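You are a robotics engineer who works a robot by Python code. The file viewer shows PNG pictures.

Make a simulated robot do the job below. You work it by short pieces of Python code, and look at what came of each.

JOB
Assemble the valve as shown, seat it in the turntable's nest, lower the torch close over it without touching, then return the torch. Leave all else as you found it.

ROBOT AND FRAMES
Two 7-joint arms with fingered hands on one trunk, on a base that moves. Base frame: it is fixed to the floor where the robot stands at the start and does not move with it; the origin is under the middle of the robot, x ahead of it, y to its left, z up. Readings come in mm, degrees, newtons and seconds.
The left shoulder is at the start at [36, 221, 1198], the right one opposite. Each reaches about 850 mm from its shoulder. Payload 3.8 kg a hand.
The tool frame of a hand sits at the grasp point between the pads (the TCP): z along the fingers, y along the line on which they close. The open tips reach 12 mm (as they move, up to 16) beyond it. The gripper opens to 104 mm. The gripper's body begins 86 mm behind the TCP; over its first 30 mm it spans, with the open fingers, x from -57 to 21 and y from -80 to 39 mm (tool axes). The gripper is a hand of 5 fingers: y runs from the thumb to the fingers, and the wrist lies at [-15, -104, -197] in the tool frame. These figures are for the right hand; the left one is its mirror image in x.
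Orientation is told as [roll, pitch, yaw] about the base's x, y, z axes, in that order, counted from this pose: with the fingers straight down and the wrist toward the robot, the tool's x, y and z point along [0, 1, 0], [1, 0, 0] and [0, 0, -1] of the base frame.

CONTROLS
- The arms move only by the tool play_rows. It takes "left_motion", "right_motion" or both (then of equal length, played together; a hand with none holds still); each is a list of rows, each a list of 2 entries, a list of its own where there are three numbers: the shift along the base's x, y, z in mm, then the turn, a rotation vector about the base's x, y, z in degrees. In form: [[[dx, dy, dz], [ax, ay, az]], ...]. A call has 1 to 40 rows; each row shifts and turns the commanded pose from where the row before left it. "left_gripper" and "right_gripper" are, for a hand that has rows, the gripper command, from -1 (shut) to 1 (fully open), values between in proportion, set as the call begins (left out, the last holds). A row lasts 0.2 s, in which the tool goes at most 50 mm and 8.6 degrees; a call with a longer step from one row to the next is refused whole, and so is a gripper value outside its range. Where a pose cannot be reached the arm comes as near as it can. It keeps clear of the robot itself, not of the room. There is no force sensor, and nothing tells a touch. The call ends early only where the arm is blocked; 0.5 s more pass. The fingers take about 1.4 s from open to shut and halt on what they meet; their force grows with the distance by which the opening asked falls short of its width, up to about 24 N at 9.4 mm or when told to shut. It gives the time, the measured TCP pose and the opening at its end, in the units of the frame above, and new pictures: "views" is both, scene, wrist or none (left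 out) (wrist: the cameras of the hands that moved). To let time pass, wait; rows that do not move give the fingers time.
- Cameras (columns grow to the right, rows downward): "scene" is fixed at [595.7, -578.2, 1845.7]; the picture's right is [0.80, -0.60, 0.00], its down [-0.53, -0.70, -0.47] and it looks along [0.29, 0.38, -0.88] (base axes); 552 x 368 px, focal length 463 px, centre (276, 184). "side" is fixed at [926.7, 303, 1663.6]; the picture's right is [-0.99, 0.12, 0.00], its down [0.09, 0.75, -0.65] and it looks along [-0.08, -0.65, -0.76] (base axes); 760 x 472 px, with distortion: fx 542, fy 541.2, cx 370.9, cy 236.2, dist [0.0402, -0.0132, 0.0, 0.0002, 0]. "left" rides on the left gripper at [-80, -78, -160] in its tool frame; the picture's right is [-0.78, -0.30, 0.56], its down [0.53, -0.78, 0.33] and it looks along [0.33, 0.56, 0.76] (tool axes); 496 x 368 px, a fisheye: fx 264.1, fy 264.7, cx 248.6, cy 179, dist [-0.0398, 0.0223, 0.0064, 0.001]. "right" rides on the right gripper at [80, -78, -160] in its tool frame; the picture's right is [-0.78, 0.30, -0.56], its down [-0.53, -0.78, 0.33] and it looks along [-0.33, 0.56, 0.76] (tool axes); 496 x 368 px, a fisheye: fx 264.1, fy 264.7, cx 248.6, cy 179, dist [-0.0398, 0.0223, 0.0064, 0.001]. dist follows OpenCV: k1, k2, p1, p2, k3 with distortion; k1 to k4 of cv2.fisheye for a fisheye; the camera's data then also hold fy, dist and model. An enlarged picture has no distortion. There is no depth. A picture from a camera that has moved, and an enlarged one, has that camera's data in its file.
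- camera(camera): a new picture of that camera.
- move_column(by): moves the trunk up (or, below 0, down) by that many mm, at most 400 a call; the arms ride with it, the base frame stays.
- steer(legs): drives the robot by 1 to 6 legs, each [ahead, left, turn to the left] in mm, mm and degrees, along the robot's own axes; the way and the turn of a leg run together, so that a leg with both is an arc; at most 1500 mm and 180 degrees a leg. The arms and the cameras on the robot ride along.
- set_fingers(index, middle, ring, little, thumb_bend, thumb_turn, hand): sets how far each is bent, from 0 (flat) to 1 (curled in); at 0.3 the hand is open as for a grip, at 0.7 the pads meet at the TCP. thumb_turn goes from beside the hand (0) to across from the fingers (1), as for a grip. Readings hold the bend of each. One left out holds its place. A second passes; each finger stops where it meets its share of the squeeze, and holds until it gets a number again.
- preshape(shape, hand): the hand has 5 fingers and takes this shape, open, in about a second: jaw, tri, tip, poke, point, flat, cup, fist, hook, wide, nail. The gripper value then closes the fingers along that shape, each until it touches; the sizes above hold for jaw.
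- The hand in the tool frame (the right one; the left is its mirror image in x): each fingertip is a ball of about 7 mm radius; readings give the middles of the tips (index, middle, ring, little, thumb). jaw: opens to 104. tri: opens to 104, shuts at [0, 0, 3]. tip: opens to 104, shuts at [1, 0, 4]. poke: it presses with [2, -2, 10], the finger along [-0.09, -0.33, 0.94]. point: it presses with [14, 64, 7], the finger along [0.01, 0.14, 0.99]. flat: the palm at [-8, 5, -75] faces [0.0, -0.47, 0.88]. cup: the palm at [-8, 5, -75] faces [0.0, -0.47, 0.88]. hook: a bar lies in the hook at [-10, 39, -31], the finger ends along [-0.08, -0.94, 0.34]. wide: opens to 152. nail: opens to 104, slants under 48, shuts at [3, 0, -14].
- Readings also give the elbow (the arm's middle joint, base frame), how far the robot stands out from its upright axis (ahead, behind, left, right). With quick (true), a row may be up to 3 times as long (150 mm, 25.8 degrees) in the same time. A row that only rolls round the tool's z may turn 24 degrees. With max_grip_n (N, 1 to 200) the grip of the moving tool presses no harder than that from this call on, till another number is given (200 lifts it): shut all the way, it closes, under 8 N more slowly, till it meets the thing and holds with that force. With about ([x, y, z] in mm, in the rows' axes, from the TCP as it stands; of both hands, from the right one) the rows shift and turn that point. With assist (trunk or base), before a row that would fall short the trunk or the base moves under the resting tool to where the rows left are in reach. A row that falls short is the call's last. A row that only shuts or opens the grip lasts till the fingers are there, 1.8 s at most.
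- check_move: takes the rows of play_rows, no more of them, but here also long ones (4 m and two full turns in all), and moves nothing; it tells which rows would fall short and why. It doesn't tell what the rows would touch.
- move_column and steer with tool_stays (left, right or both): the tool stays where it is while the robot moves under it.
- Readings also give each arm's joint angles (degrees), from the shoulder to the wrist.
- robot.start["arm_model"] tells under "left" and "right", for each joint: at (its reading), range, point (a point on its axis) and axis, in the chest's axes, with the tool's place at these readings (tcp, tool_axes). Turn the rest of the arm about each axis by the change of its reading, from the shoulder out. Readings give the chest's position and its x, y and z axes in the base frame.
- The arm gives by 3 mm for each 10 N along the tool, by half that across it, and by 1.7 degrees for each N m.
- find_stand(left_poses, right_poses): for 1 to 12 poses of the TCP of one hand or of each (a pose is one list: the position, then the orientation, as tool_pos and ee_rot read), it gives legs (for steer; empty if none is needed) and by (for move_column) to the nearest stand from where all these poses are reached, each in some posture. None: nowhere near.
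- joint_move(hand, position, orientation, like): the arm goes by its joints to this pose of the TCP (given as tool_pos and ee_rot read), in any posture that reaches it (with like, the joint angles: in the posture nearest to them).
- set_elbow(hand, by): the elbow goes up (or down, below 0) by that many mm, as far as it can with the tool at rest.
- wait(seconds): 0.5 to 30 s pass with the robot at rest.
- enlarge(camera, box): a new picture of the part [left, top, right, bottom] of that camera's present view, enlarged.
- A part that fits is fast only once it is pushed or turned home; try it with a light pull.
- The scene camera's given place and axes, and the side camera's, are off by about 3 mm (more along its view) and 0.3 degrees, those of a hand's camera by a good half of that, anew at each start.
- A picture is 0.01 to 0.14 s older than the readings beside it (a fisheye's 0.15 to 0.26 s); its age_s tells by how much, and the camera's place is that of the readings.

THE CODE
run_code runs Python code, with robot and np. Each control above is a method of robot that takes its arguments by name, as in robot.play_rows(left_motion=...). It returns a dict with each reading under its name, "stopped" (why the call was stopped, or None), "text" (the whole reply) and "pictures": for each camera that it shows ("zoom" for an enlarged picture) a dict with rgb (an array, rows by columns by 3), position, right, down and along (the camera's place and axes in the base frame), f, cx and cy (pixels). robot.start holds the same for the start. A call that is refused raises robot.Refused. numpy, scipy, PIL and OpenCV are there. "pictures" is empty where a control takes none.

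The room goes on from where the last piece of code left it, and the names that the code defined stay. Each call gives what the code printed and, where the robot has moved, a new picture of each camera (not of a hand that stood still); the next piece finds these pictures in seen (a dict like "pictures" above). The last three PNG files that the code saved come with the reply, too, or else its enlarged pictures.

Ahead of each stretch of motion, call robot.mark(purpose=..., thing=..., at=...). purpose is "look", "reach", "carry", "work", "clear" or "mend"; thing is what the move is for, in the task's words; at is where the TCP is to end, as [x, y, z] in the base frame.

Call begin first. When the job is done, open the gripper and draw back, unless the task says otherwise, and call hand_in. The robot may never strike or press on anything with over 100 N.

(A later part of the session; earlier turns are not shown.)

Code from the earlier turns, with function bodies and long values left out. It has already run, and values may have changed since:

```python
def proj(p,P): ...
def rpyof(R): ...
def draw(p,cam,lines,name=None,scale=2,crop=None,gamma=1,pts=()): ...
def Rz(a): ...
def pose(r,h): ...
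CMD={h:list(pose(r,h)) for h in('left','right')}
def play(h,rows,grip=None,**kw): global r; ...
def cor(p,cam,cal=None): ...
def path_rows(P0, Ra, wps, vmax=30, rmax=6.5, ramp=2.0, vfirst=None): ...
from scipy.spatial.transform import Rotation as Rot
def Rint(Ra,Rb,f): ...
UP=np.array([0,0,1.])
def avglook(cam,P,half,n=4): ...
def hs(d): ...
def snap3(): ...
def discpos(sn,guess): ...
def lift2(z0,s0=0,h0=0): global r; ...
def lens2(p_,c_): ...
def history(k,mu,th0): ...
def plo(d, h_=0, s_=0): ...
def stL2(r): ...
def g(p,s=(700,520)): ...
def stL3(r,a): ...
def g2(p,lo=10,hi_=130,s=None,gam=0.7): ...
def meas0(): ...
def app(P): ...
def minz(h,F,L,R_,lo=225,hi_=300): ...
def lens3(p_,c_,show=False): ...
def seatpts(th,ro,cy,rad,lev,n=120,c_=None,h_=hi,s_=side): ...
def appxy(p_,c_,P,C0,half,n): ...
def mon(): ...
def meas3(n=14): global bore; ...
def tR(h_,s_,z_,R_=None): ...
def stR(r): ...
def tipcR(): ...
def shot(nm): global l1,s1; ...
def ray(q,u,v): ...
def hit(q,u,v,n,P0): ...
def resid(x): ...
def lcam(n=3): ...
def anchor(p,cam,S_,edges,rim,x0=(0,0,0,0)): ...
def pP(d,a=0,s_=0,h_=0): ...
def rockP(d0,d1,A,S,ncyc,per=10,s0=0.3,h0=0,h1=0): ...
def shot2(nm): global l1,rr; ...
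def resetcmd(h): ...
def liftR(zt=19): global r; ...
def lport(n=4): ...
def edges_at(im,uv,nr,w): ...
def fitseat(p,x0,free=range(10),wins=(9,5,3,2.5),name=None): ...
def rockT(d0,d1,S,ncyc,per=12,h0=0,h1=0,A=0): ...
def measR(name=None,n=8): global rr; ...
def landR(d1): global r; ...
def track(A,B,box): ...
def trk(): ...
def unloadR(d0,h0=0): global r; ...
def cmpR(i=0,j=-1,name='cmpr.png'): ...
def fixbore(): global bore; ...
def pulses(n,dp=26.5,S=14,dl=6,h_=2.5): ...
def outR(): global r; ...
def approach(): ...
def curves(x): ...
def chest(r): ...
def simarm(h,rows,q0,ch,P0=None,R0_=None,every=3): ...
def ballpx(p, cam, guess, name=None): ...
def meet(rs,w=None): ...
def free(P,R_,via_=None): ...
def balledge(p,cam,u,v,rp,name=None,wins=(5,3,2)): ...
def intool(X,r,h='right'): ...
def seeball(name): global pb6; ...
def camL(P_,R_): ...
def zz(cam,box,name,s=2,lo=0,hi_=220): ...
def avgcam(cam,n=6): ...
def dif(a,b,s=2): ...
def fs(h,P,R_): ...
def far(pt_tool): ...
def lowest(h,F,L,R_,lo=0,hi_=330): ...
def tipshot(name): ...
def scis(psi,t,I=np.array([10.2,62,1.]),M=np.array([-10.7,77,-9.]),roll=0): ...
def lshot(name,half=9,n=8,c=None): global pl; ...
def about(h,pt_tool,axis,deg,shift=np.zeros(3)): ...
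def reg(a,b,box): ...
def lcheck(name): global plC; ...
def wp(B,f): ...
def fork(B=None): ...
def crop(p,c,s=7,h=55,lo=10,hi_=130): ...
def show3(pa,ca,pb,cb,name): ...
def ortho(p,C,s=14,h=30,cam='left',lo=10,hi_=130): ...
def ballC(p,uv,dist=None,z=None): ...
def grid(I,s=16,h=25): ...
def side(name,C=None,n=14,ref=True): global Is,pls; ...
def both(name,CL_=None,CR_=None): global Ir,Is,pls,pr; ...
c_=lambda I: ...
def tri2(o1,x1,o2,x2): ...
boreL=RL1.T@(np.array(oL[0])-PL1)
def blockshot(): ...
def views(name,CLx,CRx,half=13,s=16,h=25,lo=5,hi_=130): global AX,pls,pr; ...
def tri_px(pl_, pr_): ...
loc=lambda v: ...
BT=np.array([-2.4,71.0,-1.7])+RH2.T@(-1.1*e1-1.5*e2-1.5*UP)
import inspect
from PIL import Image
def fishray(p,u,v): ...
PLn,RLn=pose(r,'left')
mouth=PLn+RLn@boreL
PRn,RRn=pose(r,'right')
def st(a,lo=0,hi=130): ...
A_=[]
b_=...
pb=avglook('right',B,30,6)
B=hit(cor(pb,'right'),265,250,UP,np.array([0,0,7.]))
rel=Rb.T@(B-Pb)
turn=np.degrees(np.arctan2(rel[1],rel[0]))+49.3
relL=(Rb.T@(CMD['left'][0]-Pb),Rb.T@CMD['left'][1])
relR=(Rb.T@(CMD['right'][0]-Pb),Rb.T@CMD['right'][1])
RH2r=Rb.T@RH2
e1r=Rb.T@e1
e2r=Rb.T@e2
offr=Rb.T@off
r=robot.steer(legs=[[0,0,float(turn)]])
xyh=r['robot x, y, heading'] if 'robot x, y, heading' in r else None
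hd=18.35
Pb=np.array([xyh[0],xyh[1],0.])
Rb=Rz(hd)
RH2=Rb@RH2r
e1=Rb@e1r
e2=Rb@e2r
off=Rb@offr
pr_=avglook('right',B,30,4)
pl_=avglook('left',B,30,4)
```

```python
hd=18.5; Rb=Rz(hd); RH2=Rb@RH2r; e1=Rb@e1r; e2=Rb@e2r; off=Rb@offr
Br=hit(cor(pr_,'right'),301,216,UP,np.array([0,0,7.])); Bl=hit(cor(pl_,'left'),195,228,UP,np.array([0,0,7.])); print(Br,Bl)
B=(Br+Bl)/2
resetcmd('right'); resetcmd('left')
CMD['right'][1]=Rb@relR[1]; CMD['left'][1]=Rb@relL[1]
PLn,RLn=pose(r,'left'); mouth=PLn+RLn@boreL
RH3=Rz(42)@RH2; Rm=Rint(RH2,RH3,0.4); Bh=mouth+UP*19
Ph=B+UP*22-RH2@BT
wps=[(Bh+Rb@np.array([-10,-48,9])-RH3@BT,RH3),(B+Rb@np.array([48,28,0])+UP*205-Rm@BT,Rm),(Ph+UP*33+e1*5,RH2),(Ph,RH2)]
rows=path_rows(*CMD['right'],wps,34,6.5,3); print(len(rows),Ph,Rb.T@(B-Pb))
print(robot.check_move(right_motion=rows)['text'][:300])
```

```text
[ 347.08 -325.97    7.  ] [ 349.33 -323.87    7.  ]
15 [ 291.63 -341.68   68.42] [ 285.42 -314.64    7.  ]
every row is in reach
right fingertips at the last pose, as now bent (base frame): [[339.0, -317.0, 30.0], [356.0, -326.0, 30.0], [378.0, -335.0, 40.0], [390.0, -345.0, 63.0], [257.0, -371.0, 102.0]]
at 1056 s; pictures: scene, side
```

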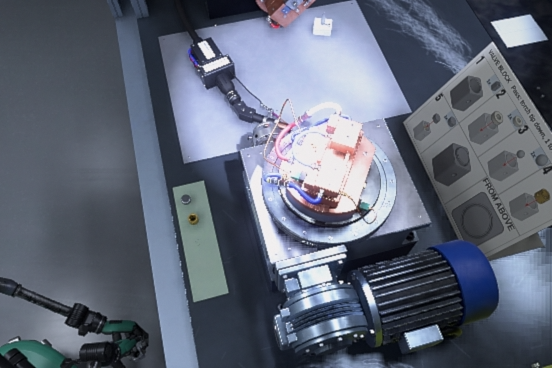

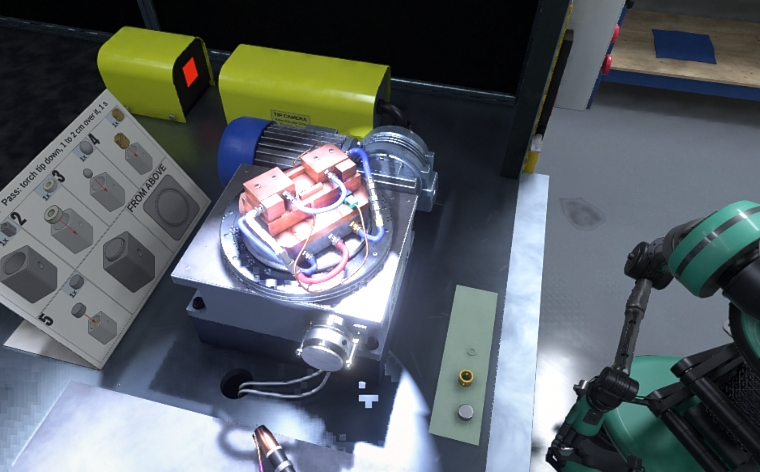

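```python
robot.mark(purpose='mend',thing='steel ball',at=[float(x) for x in Ph])
r=play('right',rows,max_grip_n=24)
r=robot.set_fingers(hand='right',middle=0.12); print(r['right_bend'],r['right_fingertips'],r['clock'])
views('c6_e.png',B+UP*10,B+UP*10,half=16)
```

```text
t 1060.4 stop None | cmd [ 291.63 -341.68   68.42] [-11.94  34.01  19.86] | read [ 292.2 -342.4   69.6] [-11.7, 34.1, 19.9] gap 101.8
 tips [[7.0, 63.7, 0.8], [-9.4, 75.5, -3.0], [-28.4, 83.5, -16.6], [-45.8, 77.8, -38.6], [-15.8, -50.6, 1.0]] q [15.6, 12.5, -12.0, 48.1, -2.6, -29.2, 9.1]
[0.26, 0.13, 0.12, 0.0, 0.33, 1.0] [[7.0, 63.7, 0.8], [-10.2, 87.8, -4.8], [-28.4, 83.5, -16.6], [-45.8, 77.8, -38.6], [-15.8, -50.6, 1.0]] 1061.7
left v,x,y [-0.11 -0.56 -0.82] [-0.98  0.19  0.  ] [ 0.16  0.8  -0.57] 504 | right [ 0.2  -0.46 -0.87] [-0.92 -0.39  0.  ] [-0.34  0.8  -0.5 ] 245
at 1062 s; pictures: scene, right, side, c6_e.png
```

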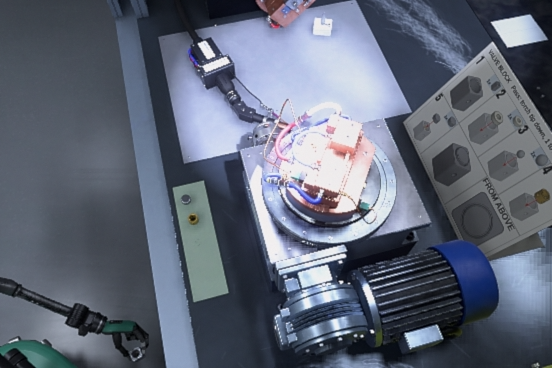

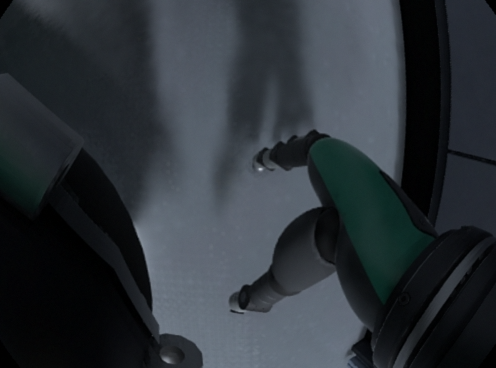

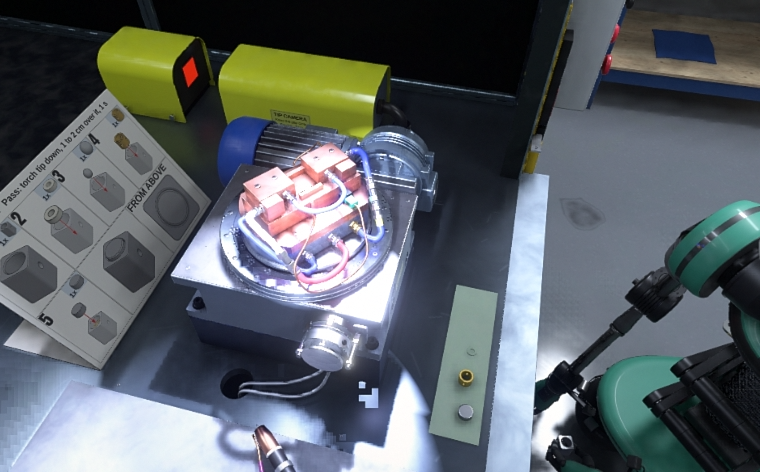

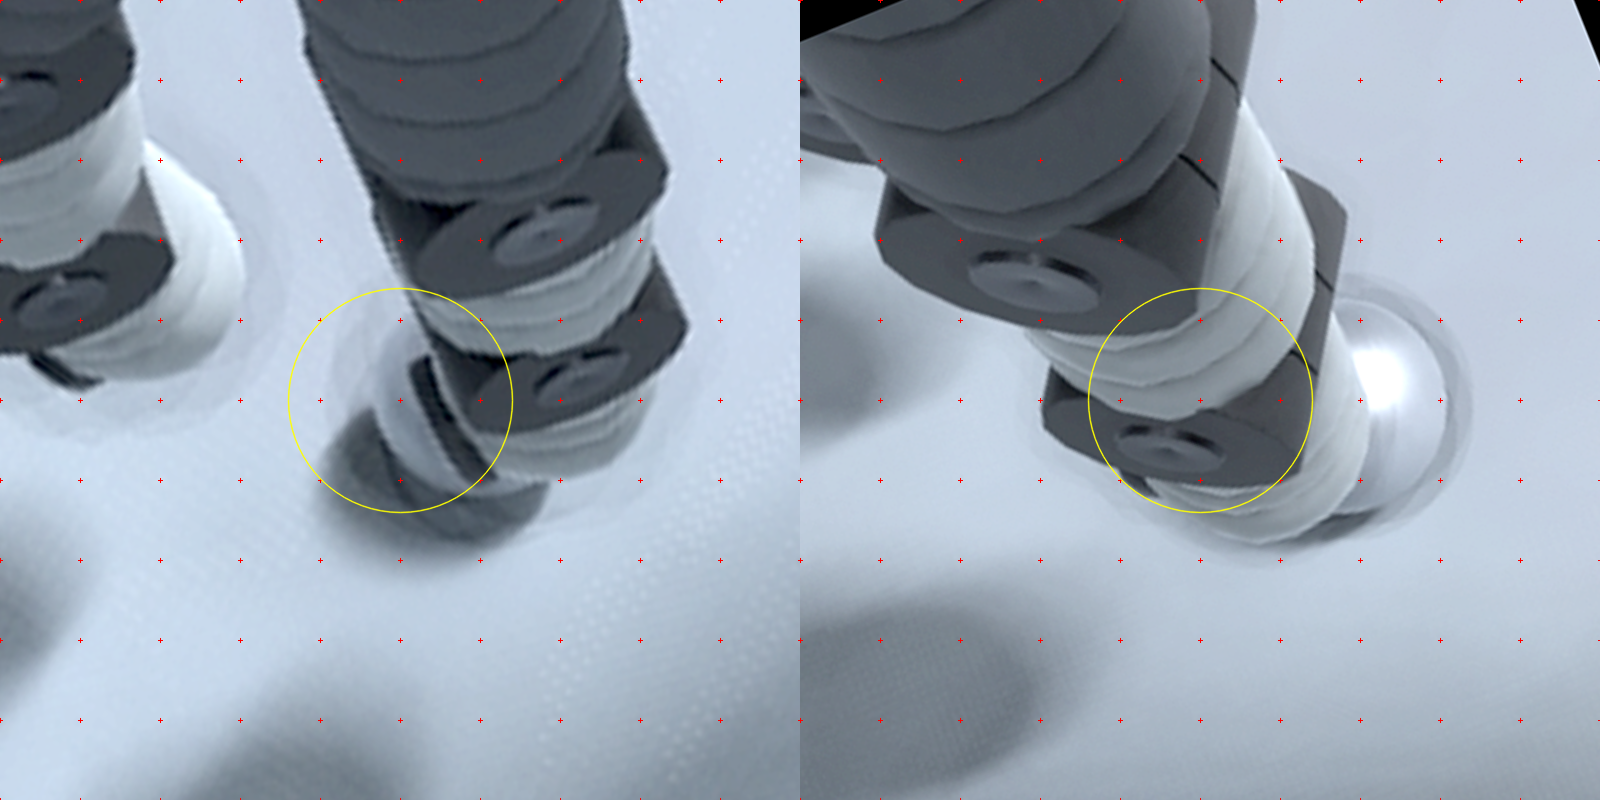

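```python
Bm,eb=tri_px((486,386),(1343,405)); Im,ei=tri_px((545,369),(1249,422))
print(Bm,eb,Im,ei,'index-ball',loc(Im-Bm))
PRn,RRn=pose(r,'right'); print('index model',PRn+RRn@np.array(r['right_fingertips'][0]), loc(Im-(PRn+RRn@np.array(r['right_fingertips'][0]))))
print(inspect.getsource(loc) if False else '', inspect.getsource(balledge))
```

```text
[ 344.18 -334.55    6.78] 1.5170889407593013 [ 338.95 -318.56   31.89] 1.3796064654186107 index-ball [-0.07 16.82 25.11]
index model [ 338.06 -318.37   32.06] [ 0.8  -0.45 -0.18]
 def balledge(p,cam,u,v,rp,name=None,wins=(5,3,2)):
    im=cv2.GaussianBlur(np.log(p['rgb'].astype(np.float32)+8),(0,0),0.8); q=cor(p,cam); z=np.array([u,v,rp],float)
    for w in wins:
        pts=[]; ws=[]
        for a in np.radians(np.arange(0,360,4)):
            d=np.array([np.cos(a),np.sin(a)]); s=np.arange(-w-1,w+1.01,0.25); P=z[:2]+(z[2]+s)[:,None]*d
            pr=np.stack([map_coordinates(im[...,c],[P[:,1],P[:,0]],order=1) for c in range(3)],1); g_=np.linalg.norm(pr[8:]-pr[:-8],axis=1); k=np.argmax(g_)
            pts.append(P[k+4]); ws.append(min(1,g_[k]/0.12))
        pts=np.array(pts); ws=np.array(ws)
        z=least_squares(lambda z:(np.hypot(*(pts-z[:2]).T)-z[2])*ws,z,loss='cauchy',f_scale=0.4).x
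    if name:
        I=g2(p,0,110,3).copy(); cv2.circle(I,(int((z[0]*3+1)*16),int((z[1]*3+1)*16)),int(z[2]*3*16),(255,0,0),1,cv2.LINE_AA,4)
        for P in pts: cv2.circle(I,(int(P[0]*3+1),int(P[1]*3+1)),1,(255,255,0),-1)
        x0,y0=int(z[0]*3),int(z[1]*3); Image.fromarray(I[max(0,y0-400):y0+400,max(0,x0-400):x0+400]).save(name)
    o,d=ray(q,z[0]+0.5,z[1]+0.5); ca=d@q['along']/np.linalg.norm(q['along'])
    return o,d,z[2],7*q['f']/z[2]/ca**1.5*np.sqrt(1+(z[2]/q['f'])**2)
at 1062 s; pictures: none, as the robot has not moved
```

```python
B=Bm.copy(); B[2]=7
dv=(-14.2-(-0.07))*e1+(7.0-16.82)*e2
P1=CMD['right'][0]+dv+UP*(8.3-25.11)
rows=path_rows(*CMD['right'],[(CMD['right'][0]+dv*0.85-UP*5,None),(P1,None)],6,6,2)
r=play('right',rows,max_grip_n=14)
views('c6_f.png',B,B,half=16)
```

```text
t 1063.5 stop None | cmd [ 281.18 -355.36   51.61] [-11.94  34.01  19.86] | read [ 282.5 -353.8   51.1] [-11.7, 34.0, 19.8] gap 102.8
 tips [[7.0, 63.7, 0.8], [-11.2, 89.5, -5.4], [-28.4, 83.5, -16.6], [-45.8, 77.8, -38.6], [-15.5, -51.9, 1.4]] q [19.6, 11.5, -12.2, 37.2, -3.1, -22.3, 9.0]
left v,x,y [-0.12 -0.56 -0.82] [-0.98  0.21  0.  ] [ 0.17  0.8  -0.58] 518 | right [ 0.23 -0.48 -0.85] [-0.9  -0.43  0.  ] [-0.37  0.76 -0.53] 240
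at 1064 s; pictures: scene, right, side, c6_f.png
```

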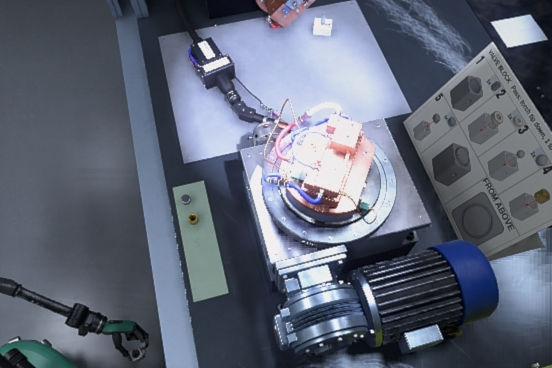

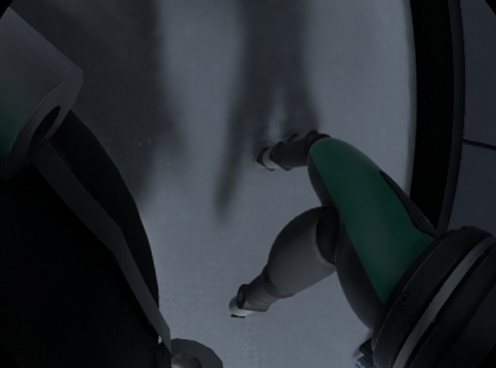

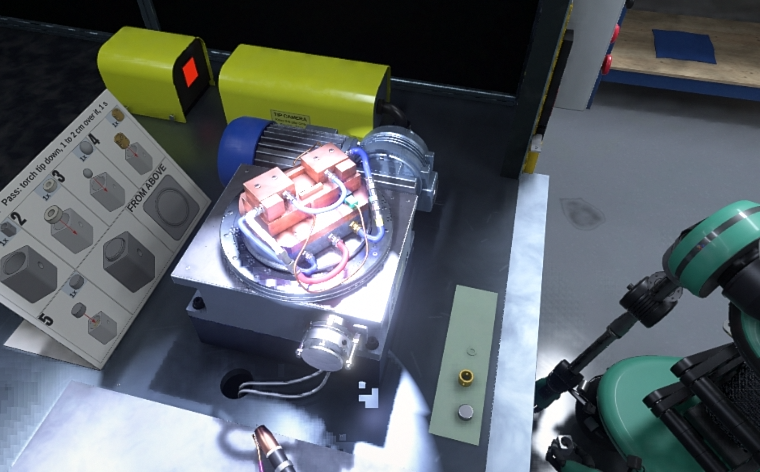

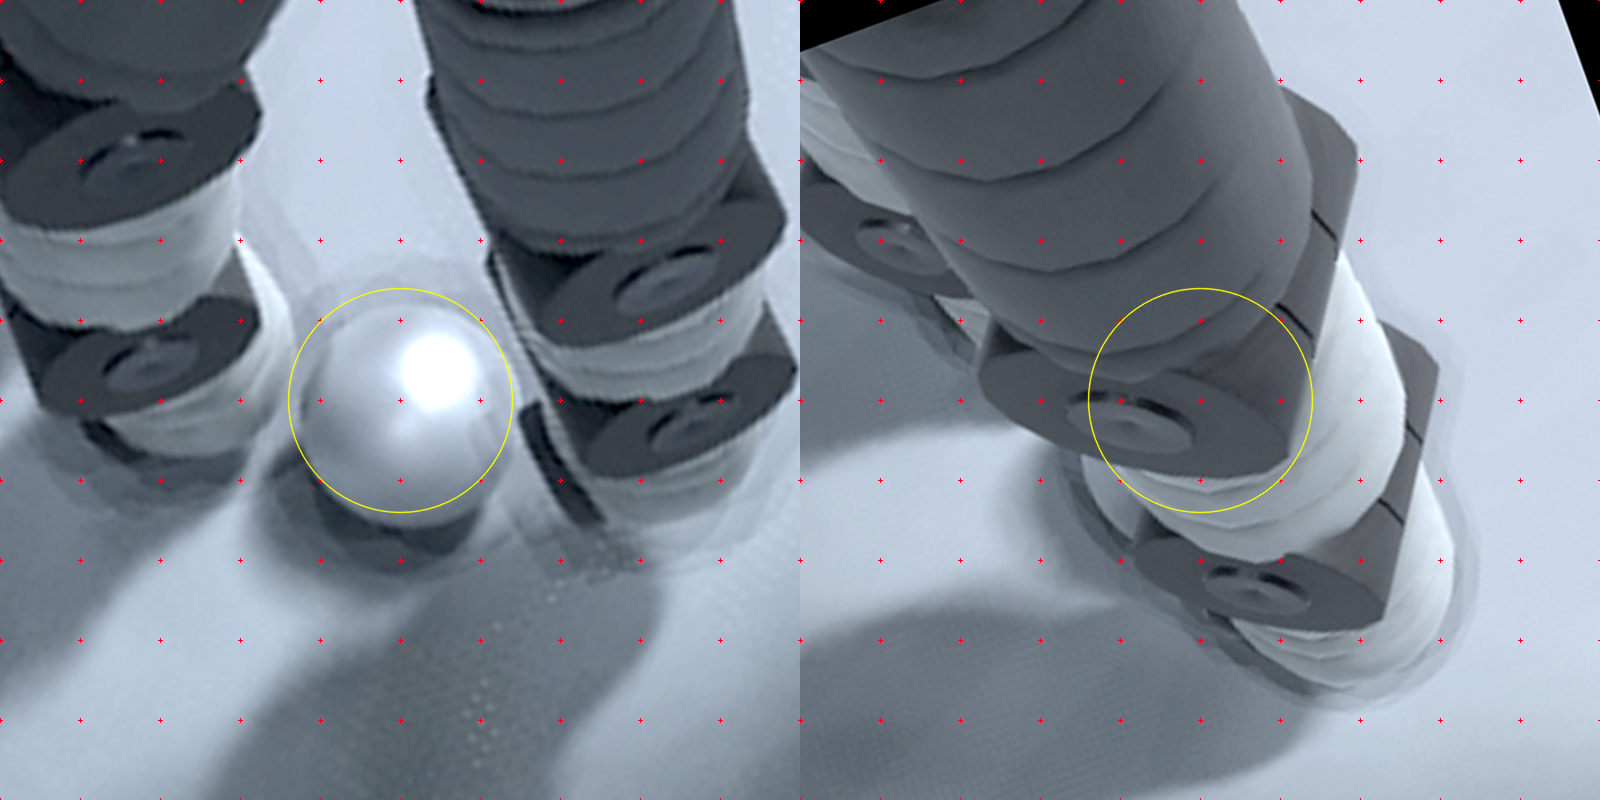

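```python
Bm,eb=tri_px((409,415),(1188,436)); Im,ei=tri_px((652,411),(1333,565))
print(Bm,eb,Im,ei,'index-ball',loc(Im-Bm),loc(Im-B))
import glob,os
fs=sorted(glob.glob('c5_*.png'),key=os.path.getmtime); print(fs[-10:])
```

```text
[ 343.13 -332.46    7.52] 1.2285303571980708 [ 327.68 -328.52   15.48] 1.6146203764117186 index-ball [-13.5    8.48   7.97] [-13.85  10.79   8.48]
['c5_v7.png', 'c5_g7.png', 'c5_v8.png', 'c5_v9.png', 'c5_v10.png', 'c5_v11.png', 'c5_v12.png', 'c5_v13.png', 'c5_v14.png', 'c5_v15.png']
at 1064 s; pictures: none, as the robot has not moved
```

View /workdir/runs/start0/c5_v14.png

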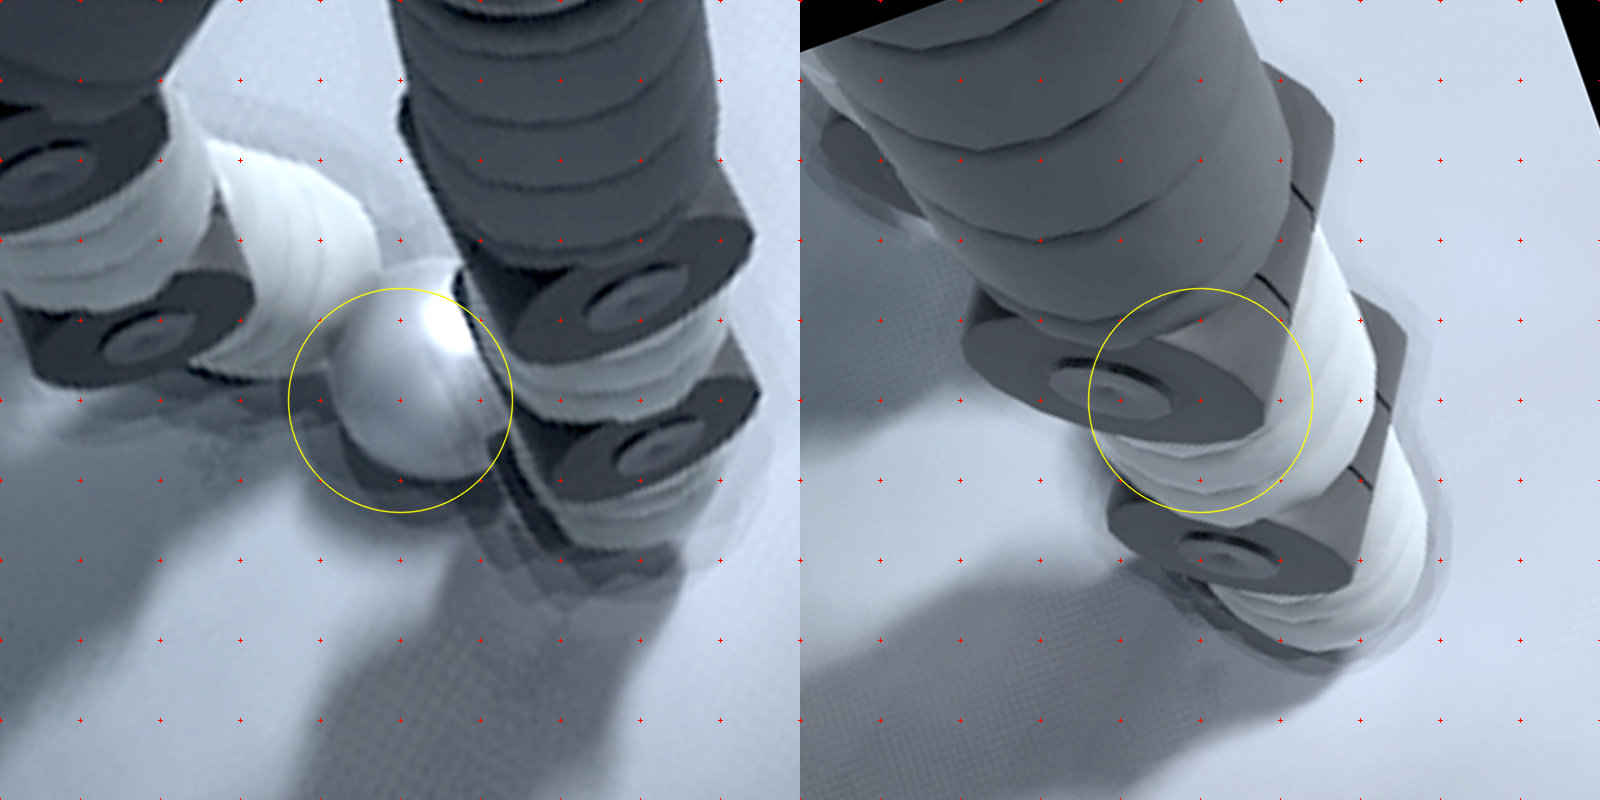

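View /workdir/runs/start0/c5_v15.png

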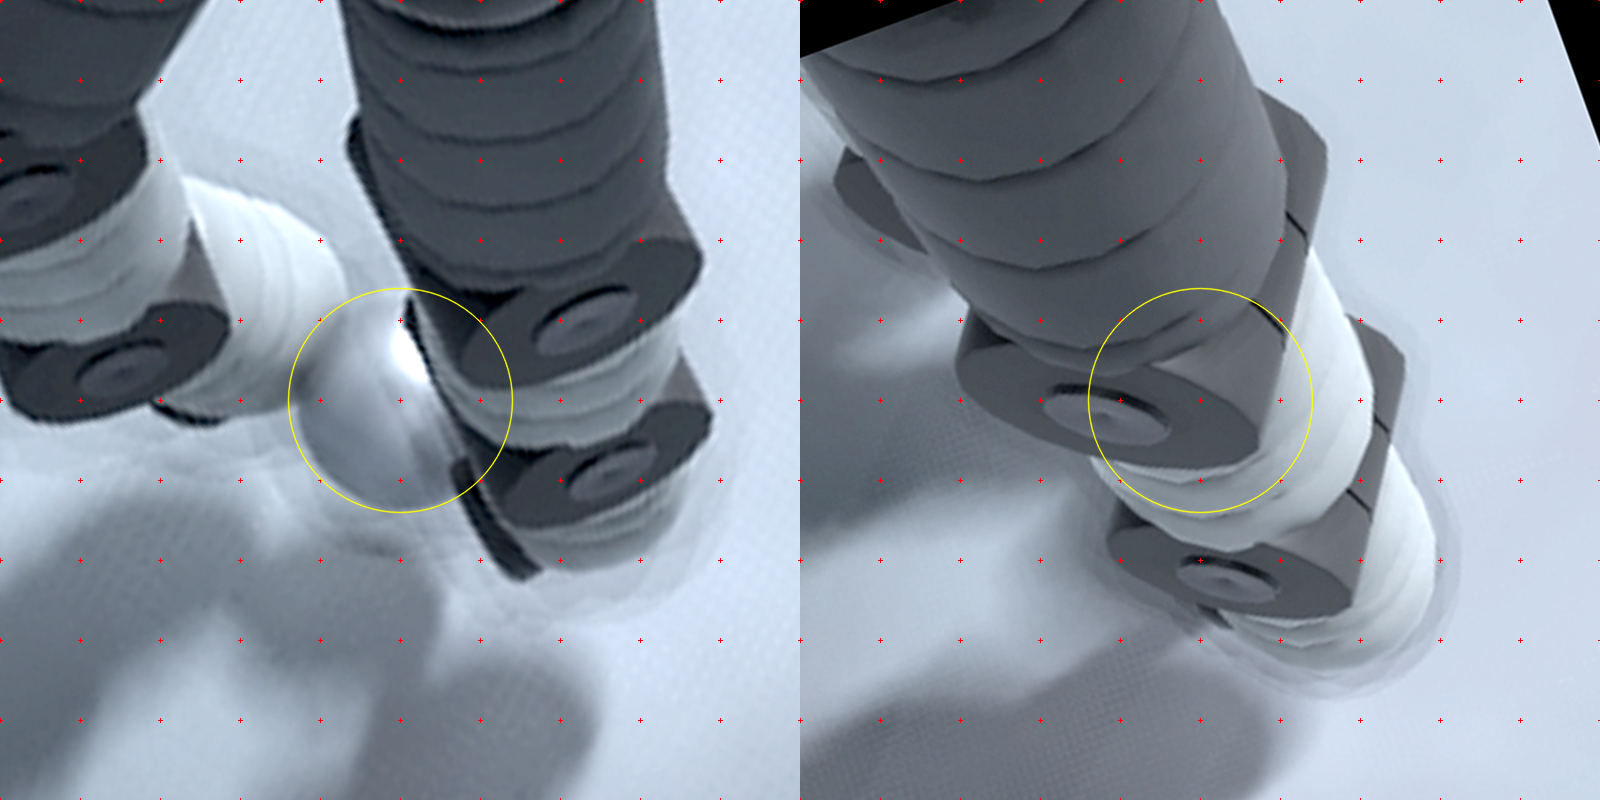

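View /workdir/runs/start0/c5_v13.png

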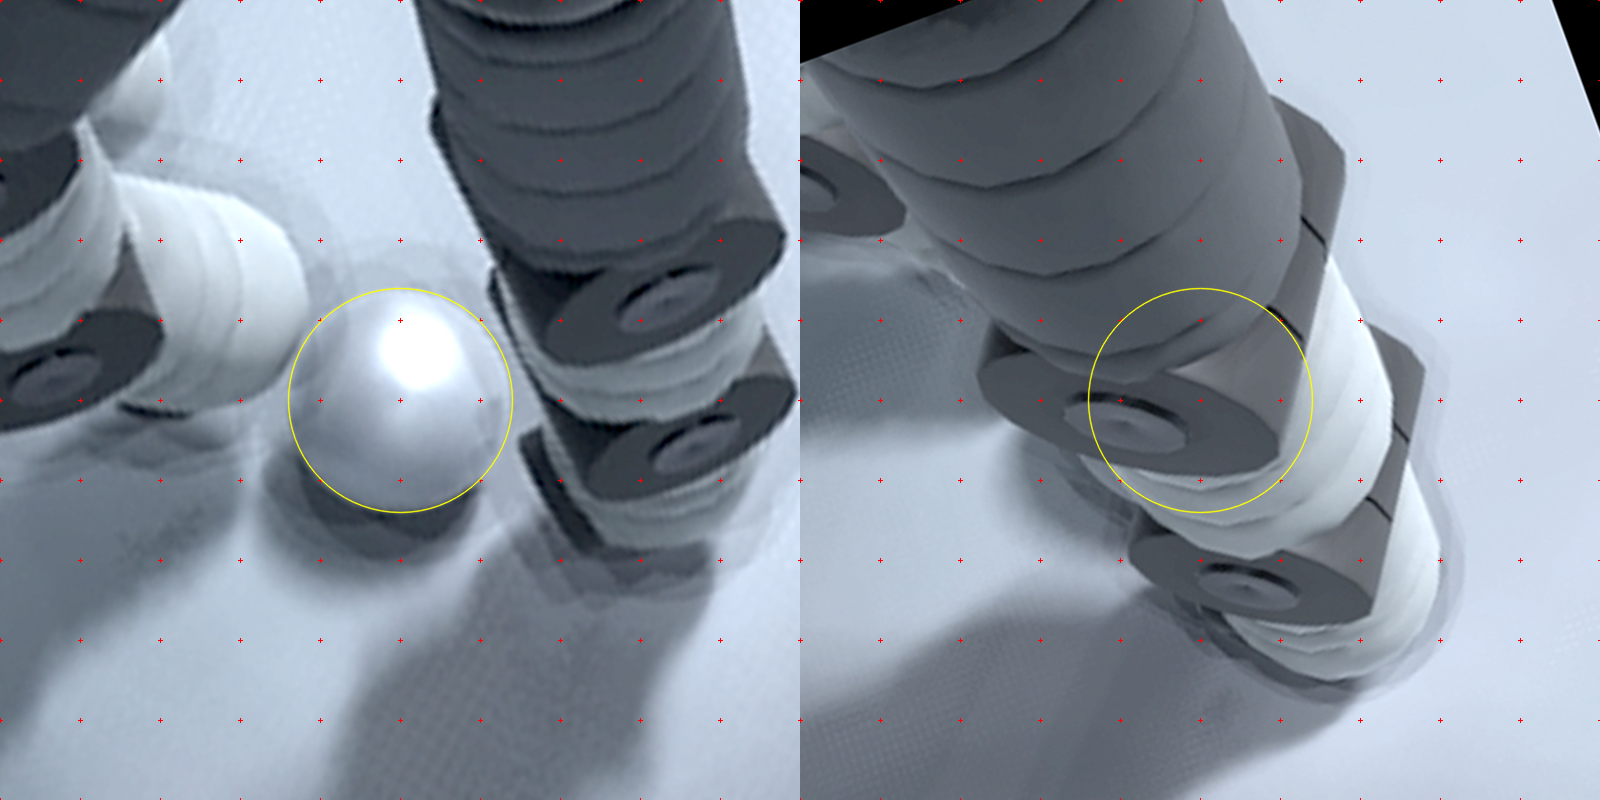

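```python
P2=CMD['right'][0]+UP*16-e2*1.9
r=play('right',path_rows(*CMD['right'],[(P2,None)],8,6,1),max_grip_n=24)
r=robot.preshape(shape='wide',hand='right')
r=robot.set_fingers(hand='right',index=0.30,thumb_bend=0.35)
r=robot.wait(seconds=0.7)
r=robot.set_fingers(hand='right',index=0.255); print(r['right_bend'],r['right_fingertips'],r['clock'])
r=play('right',path_rows(*CMD['right'],[(P2-UP*19.5,None)],6,6,2),max_grip_n=14)
views('c6_g.png',Bm,Bm,half=16)
```

```text
t 1064.8 stop None | cmd [ 281.77 -357.17   67.61] [-11.94  34.01  19.86] | read [ 282.2 -355.7   66.6] [-11.6, 34.2, 19.8] gap 102.4
 tips [[7.0, 63.7, 0.8], [-10.9, 88.9, -6.8], [-28.4, 83.5, -16.6], [-45.8, 77.8, -38.6], [-15.9, -50.6, 2.6]] q [14.4, 13.4, -11.9, 47.4, -1.5, -27.2, 8.5]
[0.26, 0.16, 0.12, 0.0, 0.33, 1.0] [[6.8, 63.8, 1.3], [-10.5, 82.6, -13.2], [-28.2, 84.2, -17.4], [-46.0, 77.5, -38.0], [-16.7, -51.8, 2.0]] 1068.7
t 1070.2 stop None | cmd [ 281.77 -357.17   48.11] [-11.94  34.01  19.86] | read [ 280.3 -356.8   46.3] [-11.6, 34.2, 19.8] gap 105.0
 tips [[7.0, 66.0, -0.3], [-10.5, 82.6, -13.2], [-28.2, 84.2, -17.4], [-46.0, 77.5, -38.0], [-15.8, -52.1, 1.1]] q [21.2, 11.3, -12.2, 33.7, -3.0, -20.4, 8.7]
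left v,x,y [-0.12 -0.56 -0.82] [-0.98  0.21  0.  ] [ 0.17  0.8  -0.57] 516 | right [ 0.24 -0.46 -0.85] [-0.89 -0.46  0.  ] [-0.39  0.76 -0.52] 234
at 1070 s; pictures: scene, right, side, c6_g.png
```

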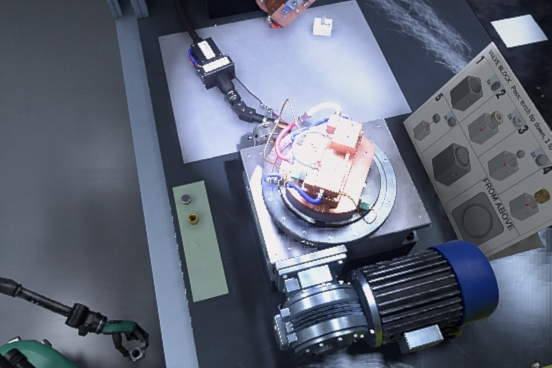

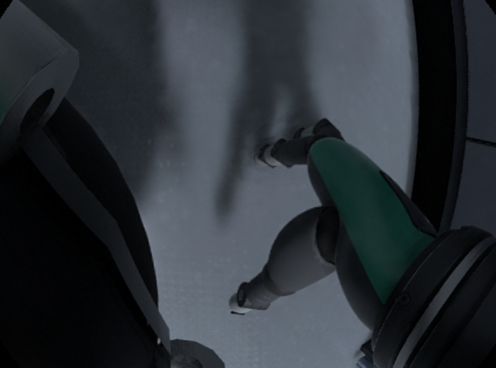

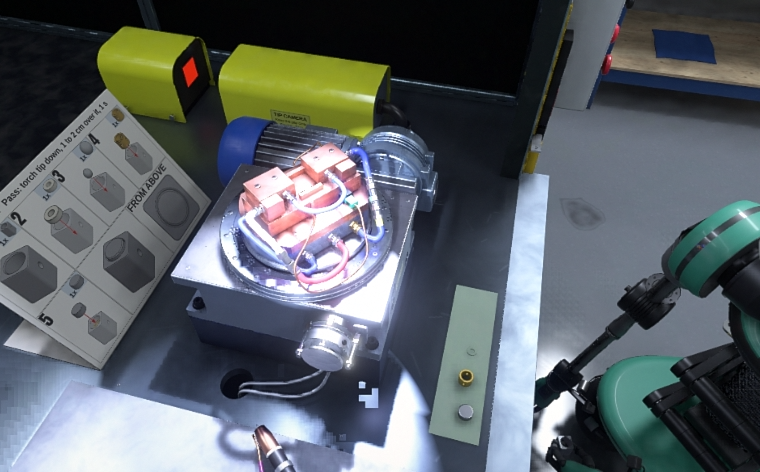

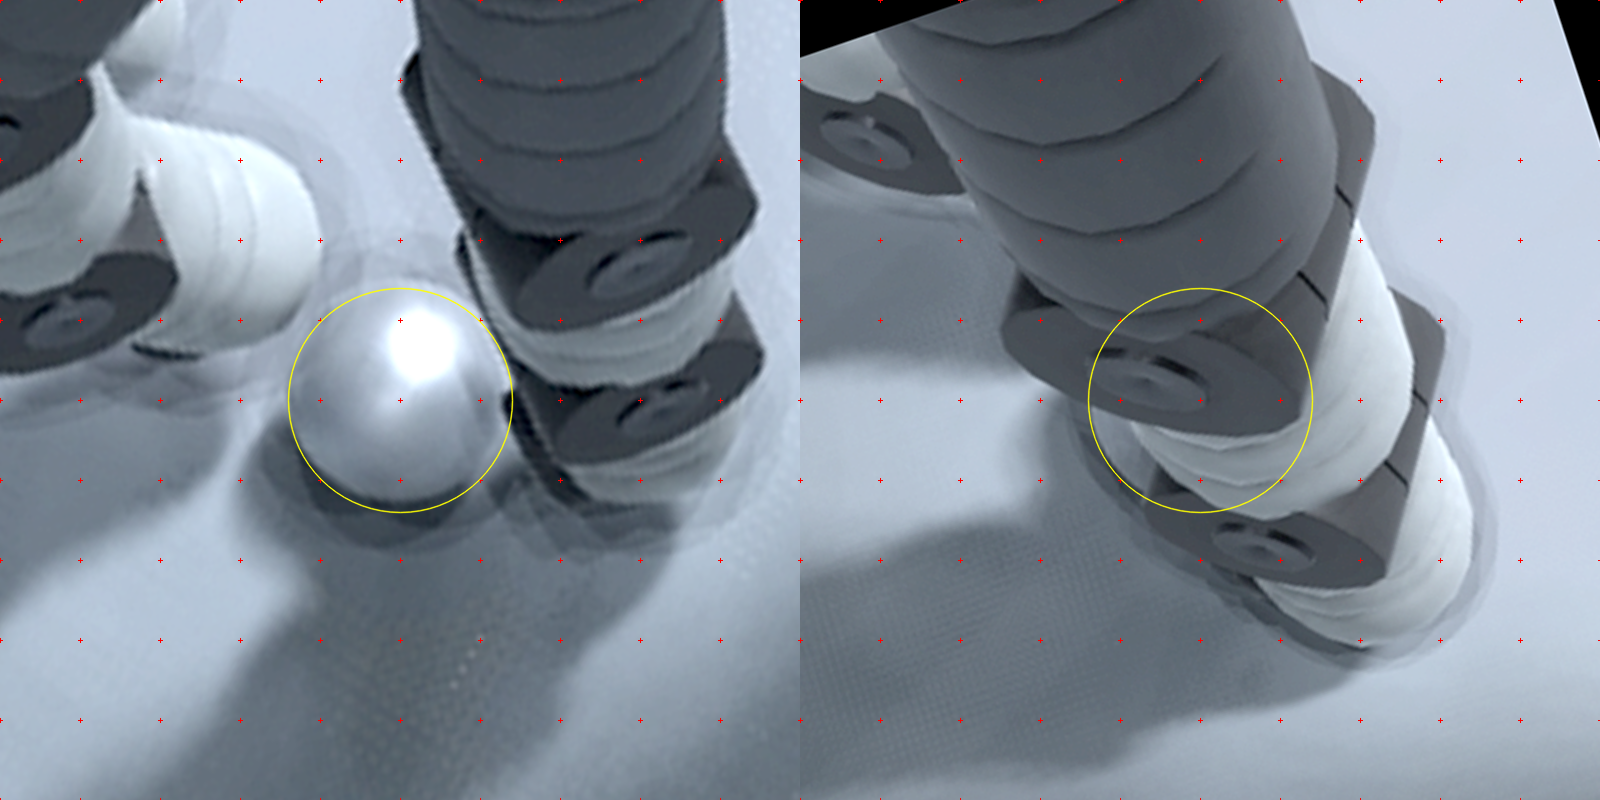

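```python
Bm2,eb=tri_px((398,390),(1197,408)); Im,ei=tri_px((622,390),(1352,525))
print(Bm2,eb,Im,ei,'index-ball',loc(Im-Bm2))
Iv,ev=tri_px((398+239,390+34),(1197+119,408+159)); print('good picture transferred',loc(Iv-Bm2),ev)
PRn,RRn=pose(r,'right'); print(PRn+RRn@np.array(r['right_fingertips'][0]))
```

```text
[ 342.97 -332.14    8.2 ] 1.1352835463304525 [ 329.01 -331.35   11.54] 0.8112151615078896 index-ball [-13.05   5.02   3.35]
good picture transferred [-12.94   9.8    6.11] 1.1948225864097741
[ 328.73 -332.01    8.28]
at 1070 s; pictures: none, as the robot has not moved
```

```python
r=play('right',path_rows(*CMD['right'],[(CMD['right'][0]+1.3*e1+1.5*e2-2.0*UP,None)],1.5,6,1))
views('c6_h.png',Bm,Bm,half=16)
```

```text
t 1071.1 stop None | cmd [ 282.54 -355.34   46.11] [-11.94  34.01  19.86] | read [ 283.2 -356.    45. ] [-11.7, 34.2, 19.8] gap 104.9
 tips [[7.0, 66.0, -0.3], [-10.5, 82.6, -13.2], [-28.2, 84.2, -17.4], [-46.0, 77.5, -38.0], [-15.8, -52.1, 1.1]] q [22.5, 10.8, -12.2, 31.6, -3.5, -19.6, 8.9]
left v,x,y [-0.12 -0.56 -0.82] [-0.98  0.21  0.  ] [ 0.17  0.8  -0.57] 516 | right [ 0.23 -0.48 -0.85] [-0.9  -0.44  0.  ] [-0.37  0.76 -0.53] 233
at 1071 s; pictures: scene, side, c6_h.png
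```

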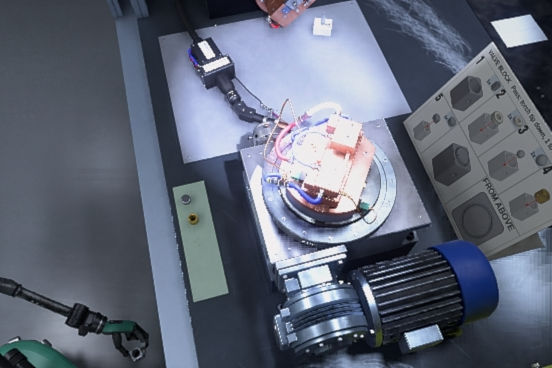

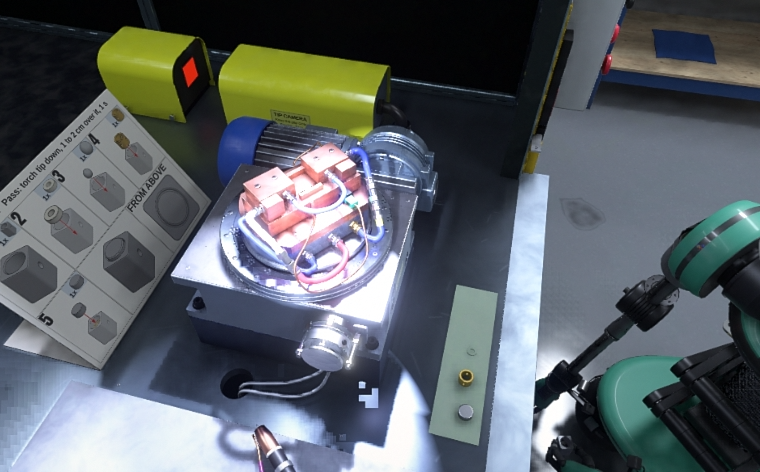

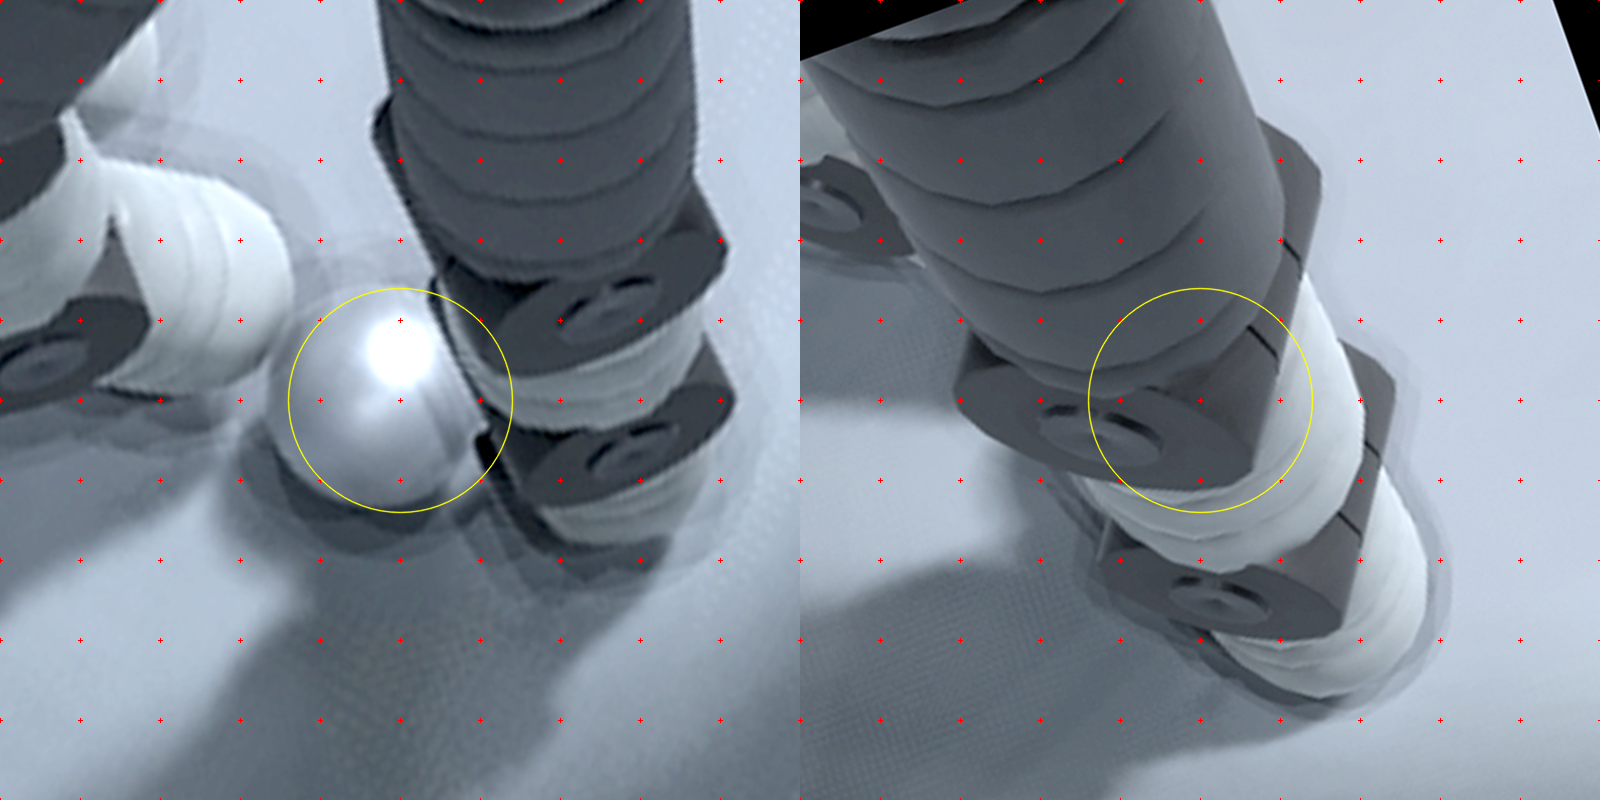

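```python
BT2=np.array([-2.9,72.3,-1.3])
TGT=np.array([348.6,-185.1,353.1])+Rz(15.4)@np.array([-0.9,-1.7,-5.0])-RH3@(BT2-BT)
B=Bm.copy(); B[2]=7
wps=[(CMD['right'][0]+UP*45+e1*5,RH2),(B+Rb@np.array([48,28,0])+UP*200-Rm@BT,Rm),(TGT+Rb@np.array([-10,-48,14]),RH3),(TGT,RH3)]
carry=path_rows(*CMD['right'],wps,46,8.3,1.3); print(len(carry),TGT, TGT+RH3@BT2, mouth)
P_,R_=CMD['right']
for dp,dr in carry:
    P_=P_+dp; R_=Rot.from_rotvec(np.radians(dr)).as_matrix()@R_; print(np.round(np.linalg.norm(dp)),np.round(np.linalg.norm(dr),1),np.round(Rb.T@(P_+R_@BT2-(TGT+RH3@BT2-UP*18))))
print(robot.check_move(right_motion=carry)['text'][:400])
```

```text
11 [ 347.99 -189.22  347.57] [ 379.02 -136.66  308.68] [ 380.88 -134.48  293.35]
16.0 0.0 [ -99. -178. -267.]
41.0 1.2 [ -93. -177. -227.]
42.0 4.2 [ -82. -171. -186.]
43.0 4.2 [ -68. -163. -146.]
42.0 4.2 [ -54. -153. -107.]
40.0 5.3 [ -43. -139.  -70.]
48.0 7.2 [ -31. -116.  -27.]
47.0 7.2 [-19. -87.  12.]
36.0 7.2 [-11. -54.  32.]
38.0 1.1 [ -3. -17.  25.]
18.0 0.0 [ 0.  0. 18.]
every row is in reach
right fingertips at the last pose, as now bent (base frame): [[368.0, -137.0, 309.0], [392.0, -124.0, 313.0], [408.0, -127.0, 318.0], [424.0, -125.0, 342.0], [343.0, -232.0, 378.0]]
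at 1071 s; pictures: scene, side
```

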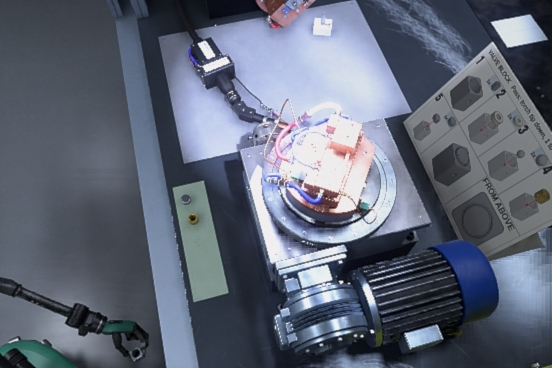

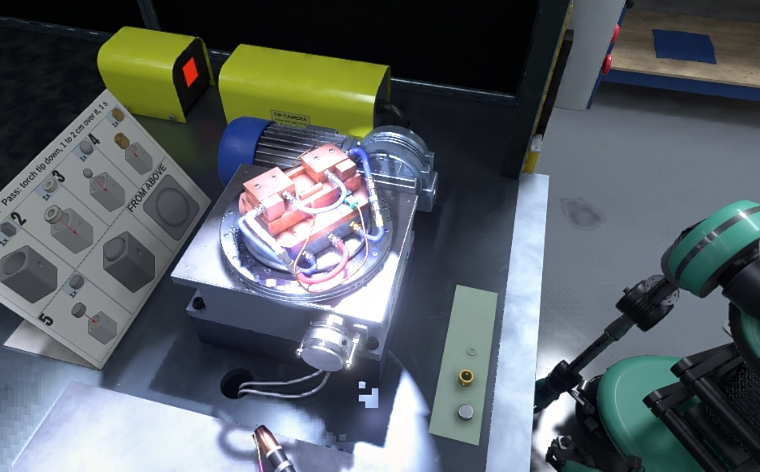

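```python
r=robot.set_fingers(hand='right',middle=0.32); print(r['clock'],r['right_bend'],r['right_fingertips'])
pls=avglook('left',Bm+UP*8,16,3); Is,_,_,_=ortho(pls,Bm,s=16,h=25,lo=5,hi_=130); Image.fromarray(grid(Is,16,25)).save('c6_i.png')
```

```text
1072.4 [0.26, 0.18, 0.12, 0.0, 0.33, 1.0] [[7.8, 64.2, 1.1], [-12.7, 80.1, -6.4], [-28.2, 84.2, -17.4], [-46.0, 77.5, -38.0], [-16.9, -53.5, -0.6]]
at 1074 s; pictures: scene, right, side, c6_i.png
```

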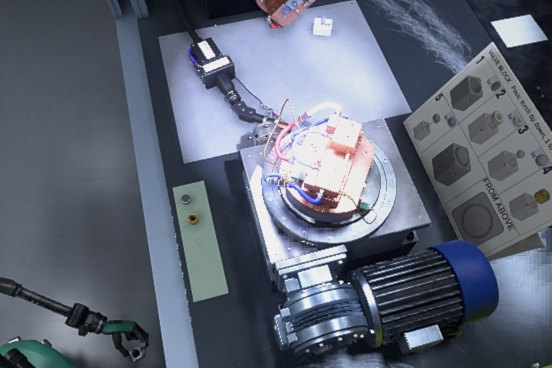

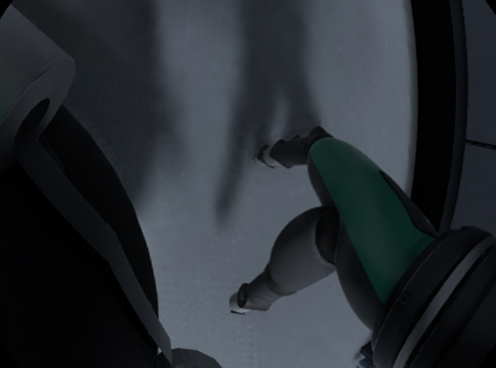

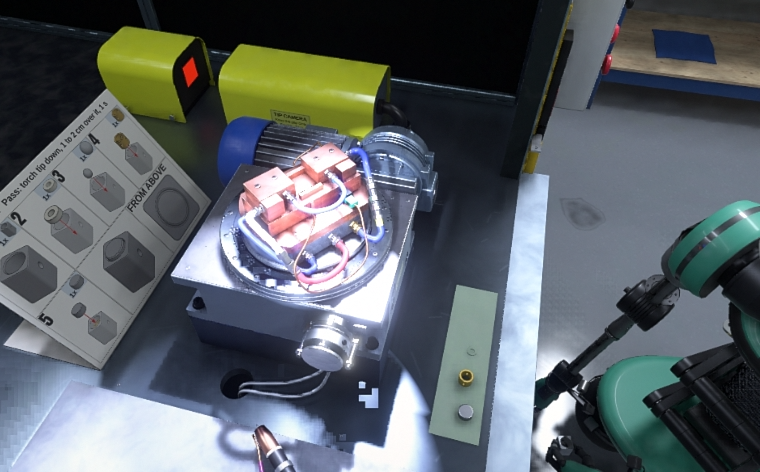

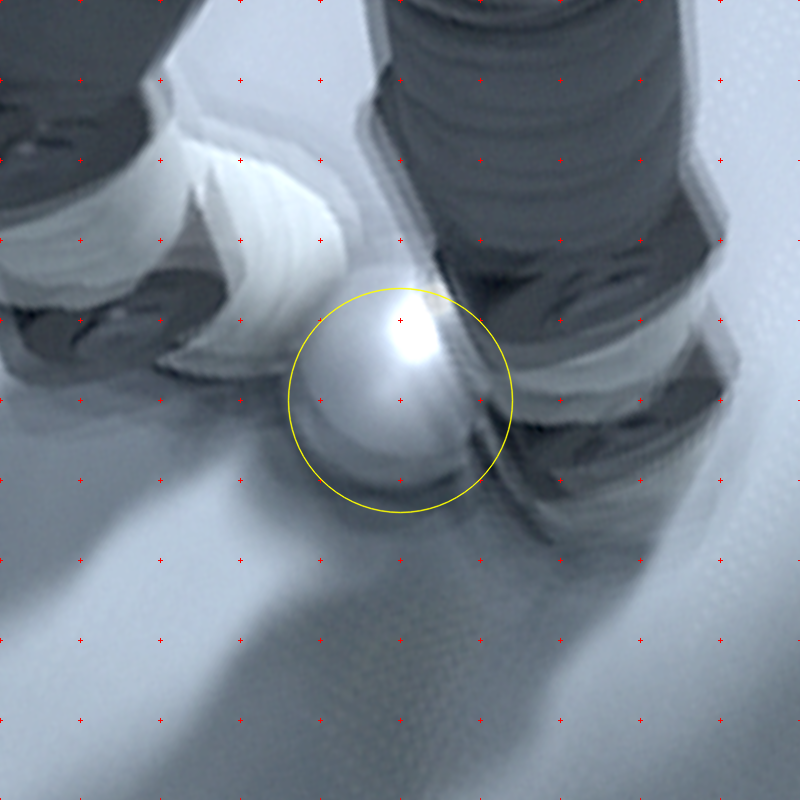

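```python
pls=avglook('left',Bm+UP*8,16,3); Is,_,_,_=ortho(pls,Bm,s=16,h=25,lo=5,hi_=130); Image.fromarray(grid(Is,16,25)).save('c6_j.png')
```

```text
at 1076 s; pictures: c6_j.png
```

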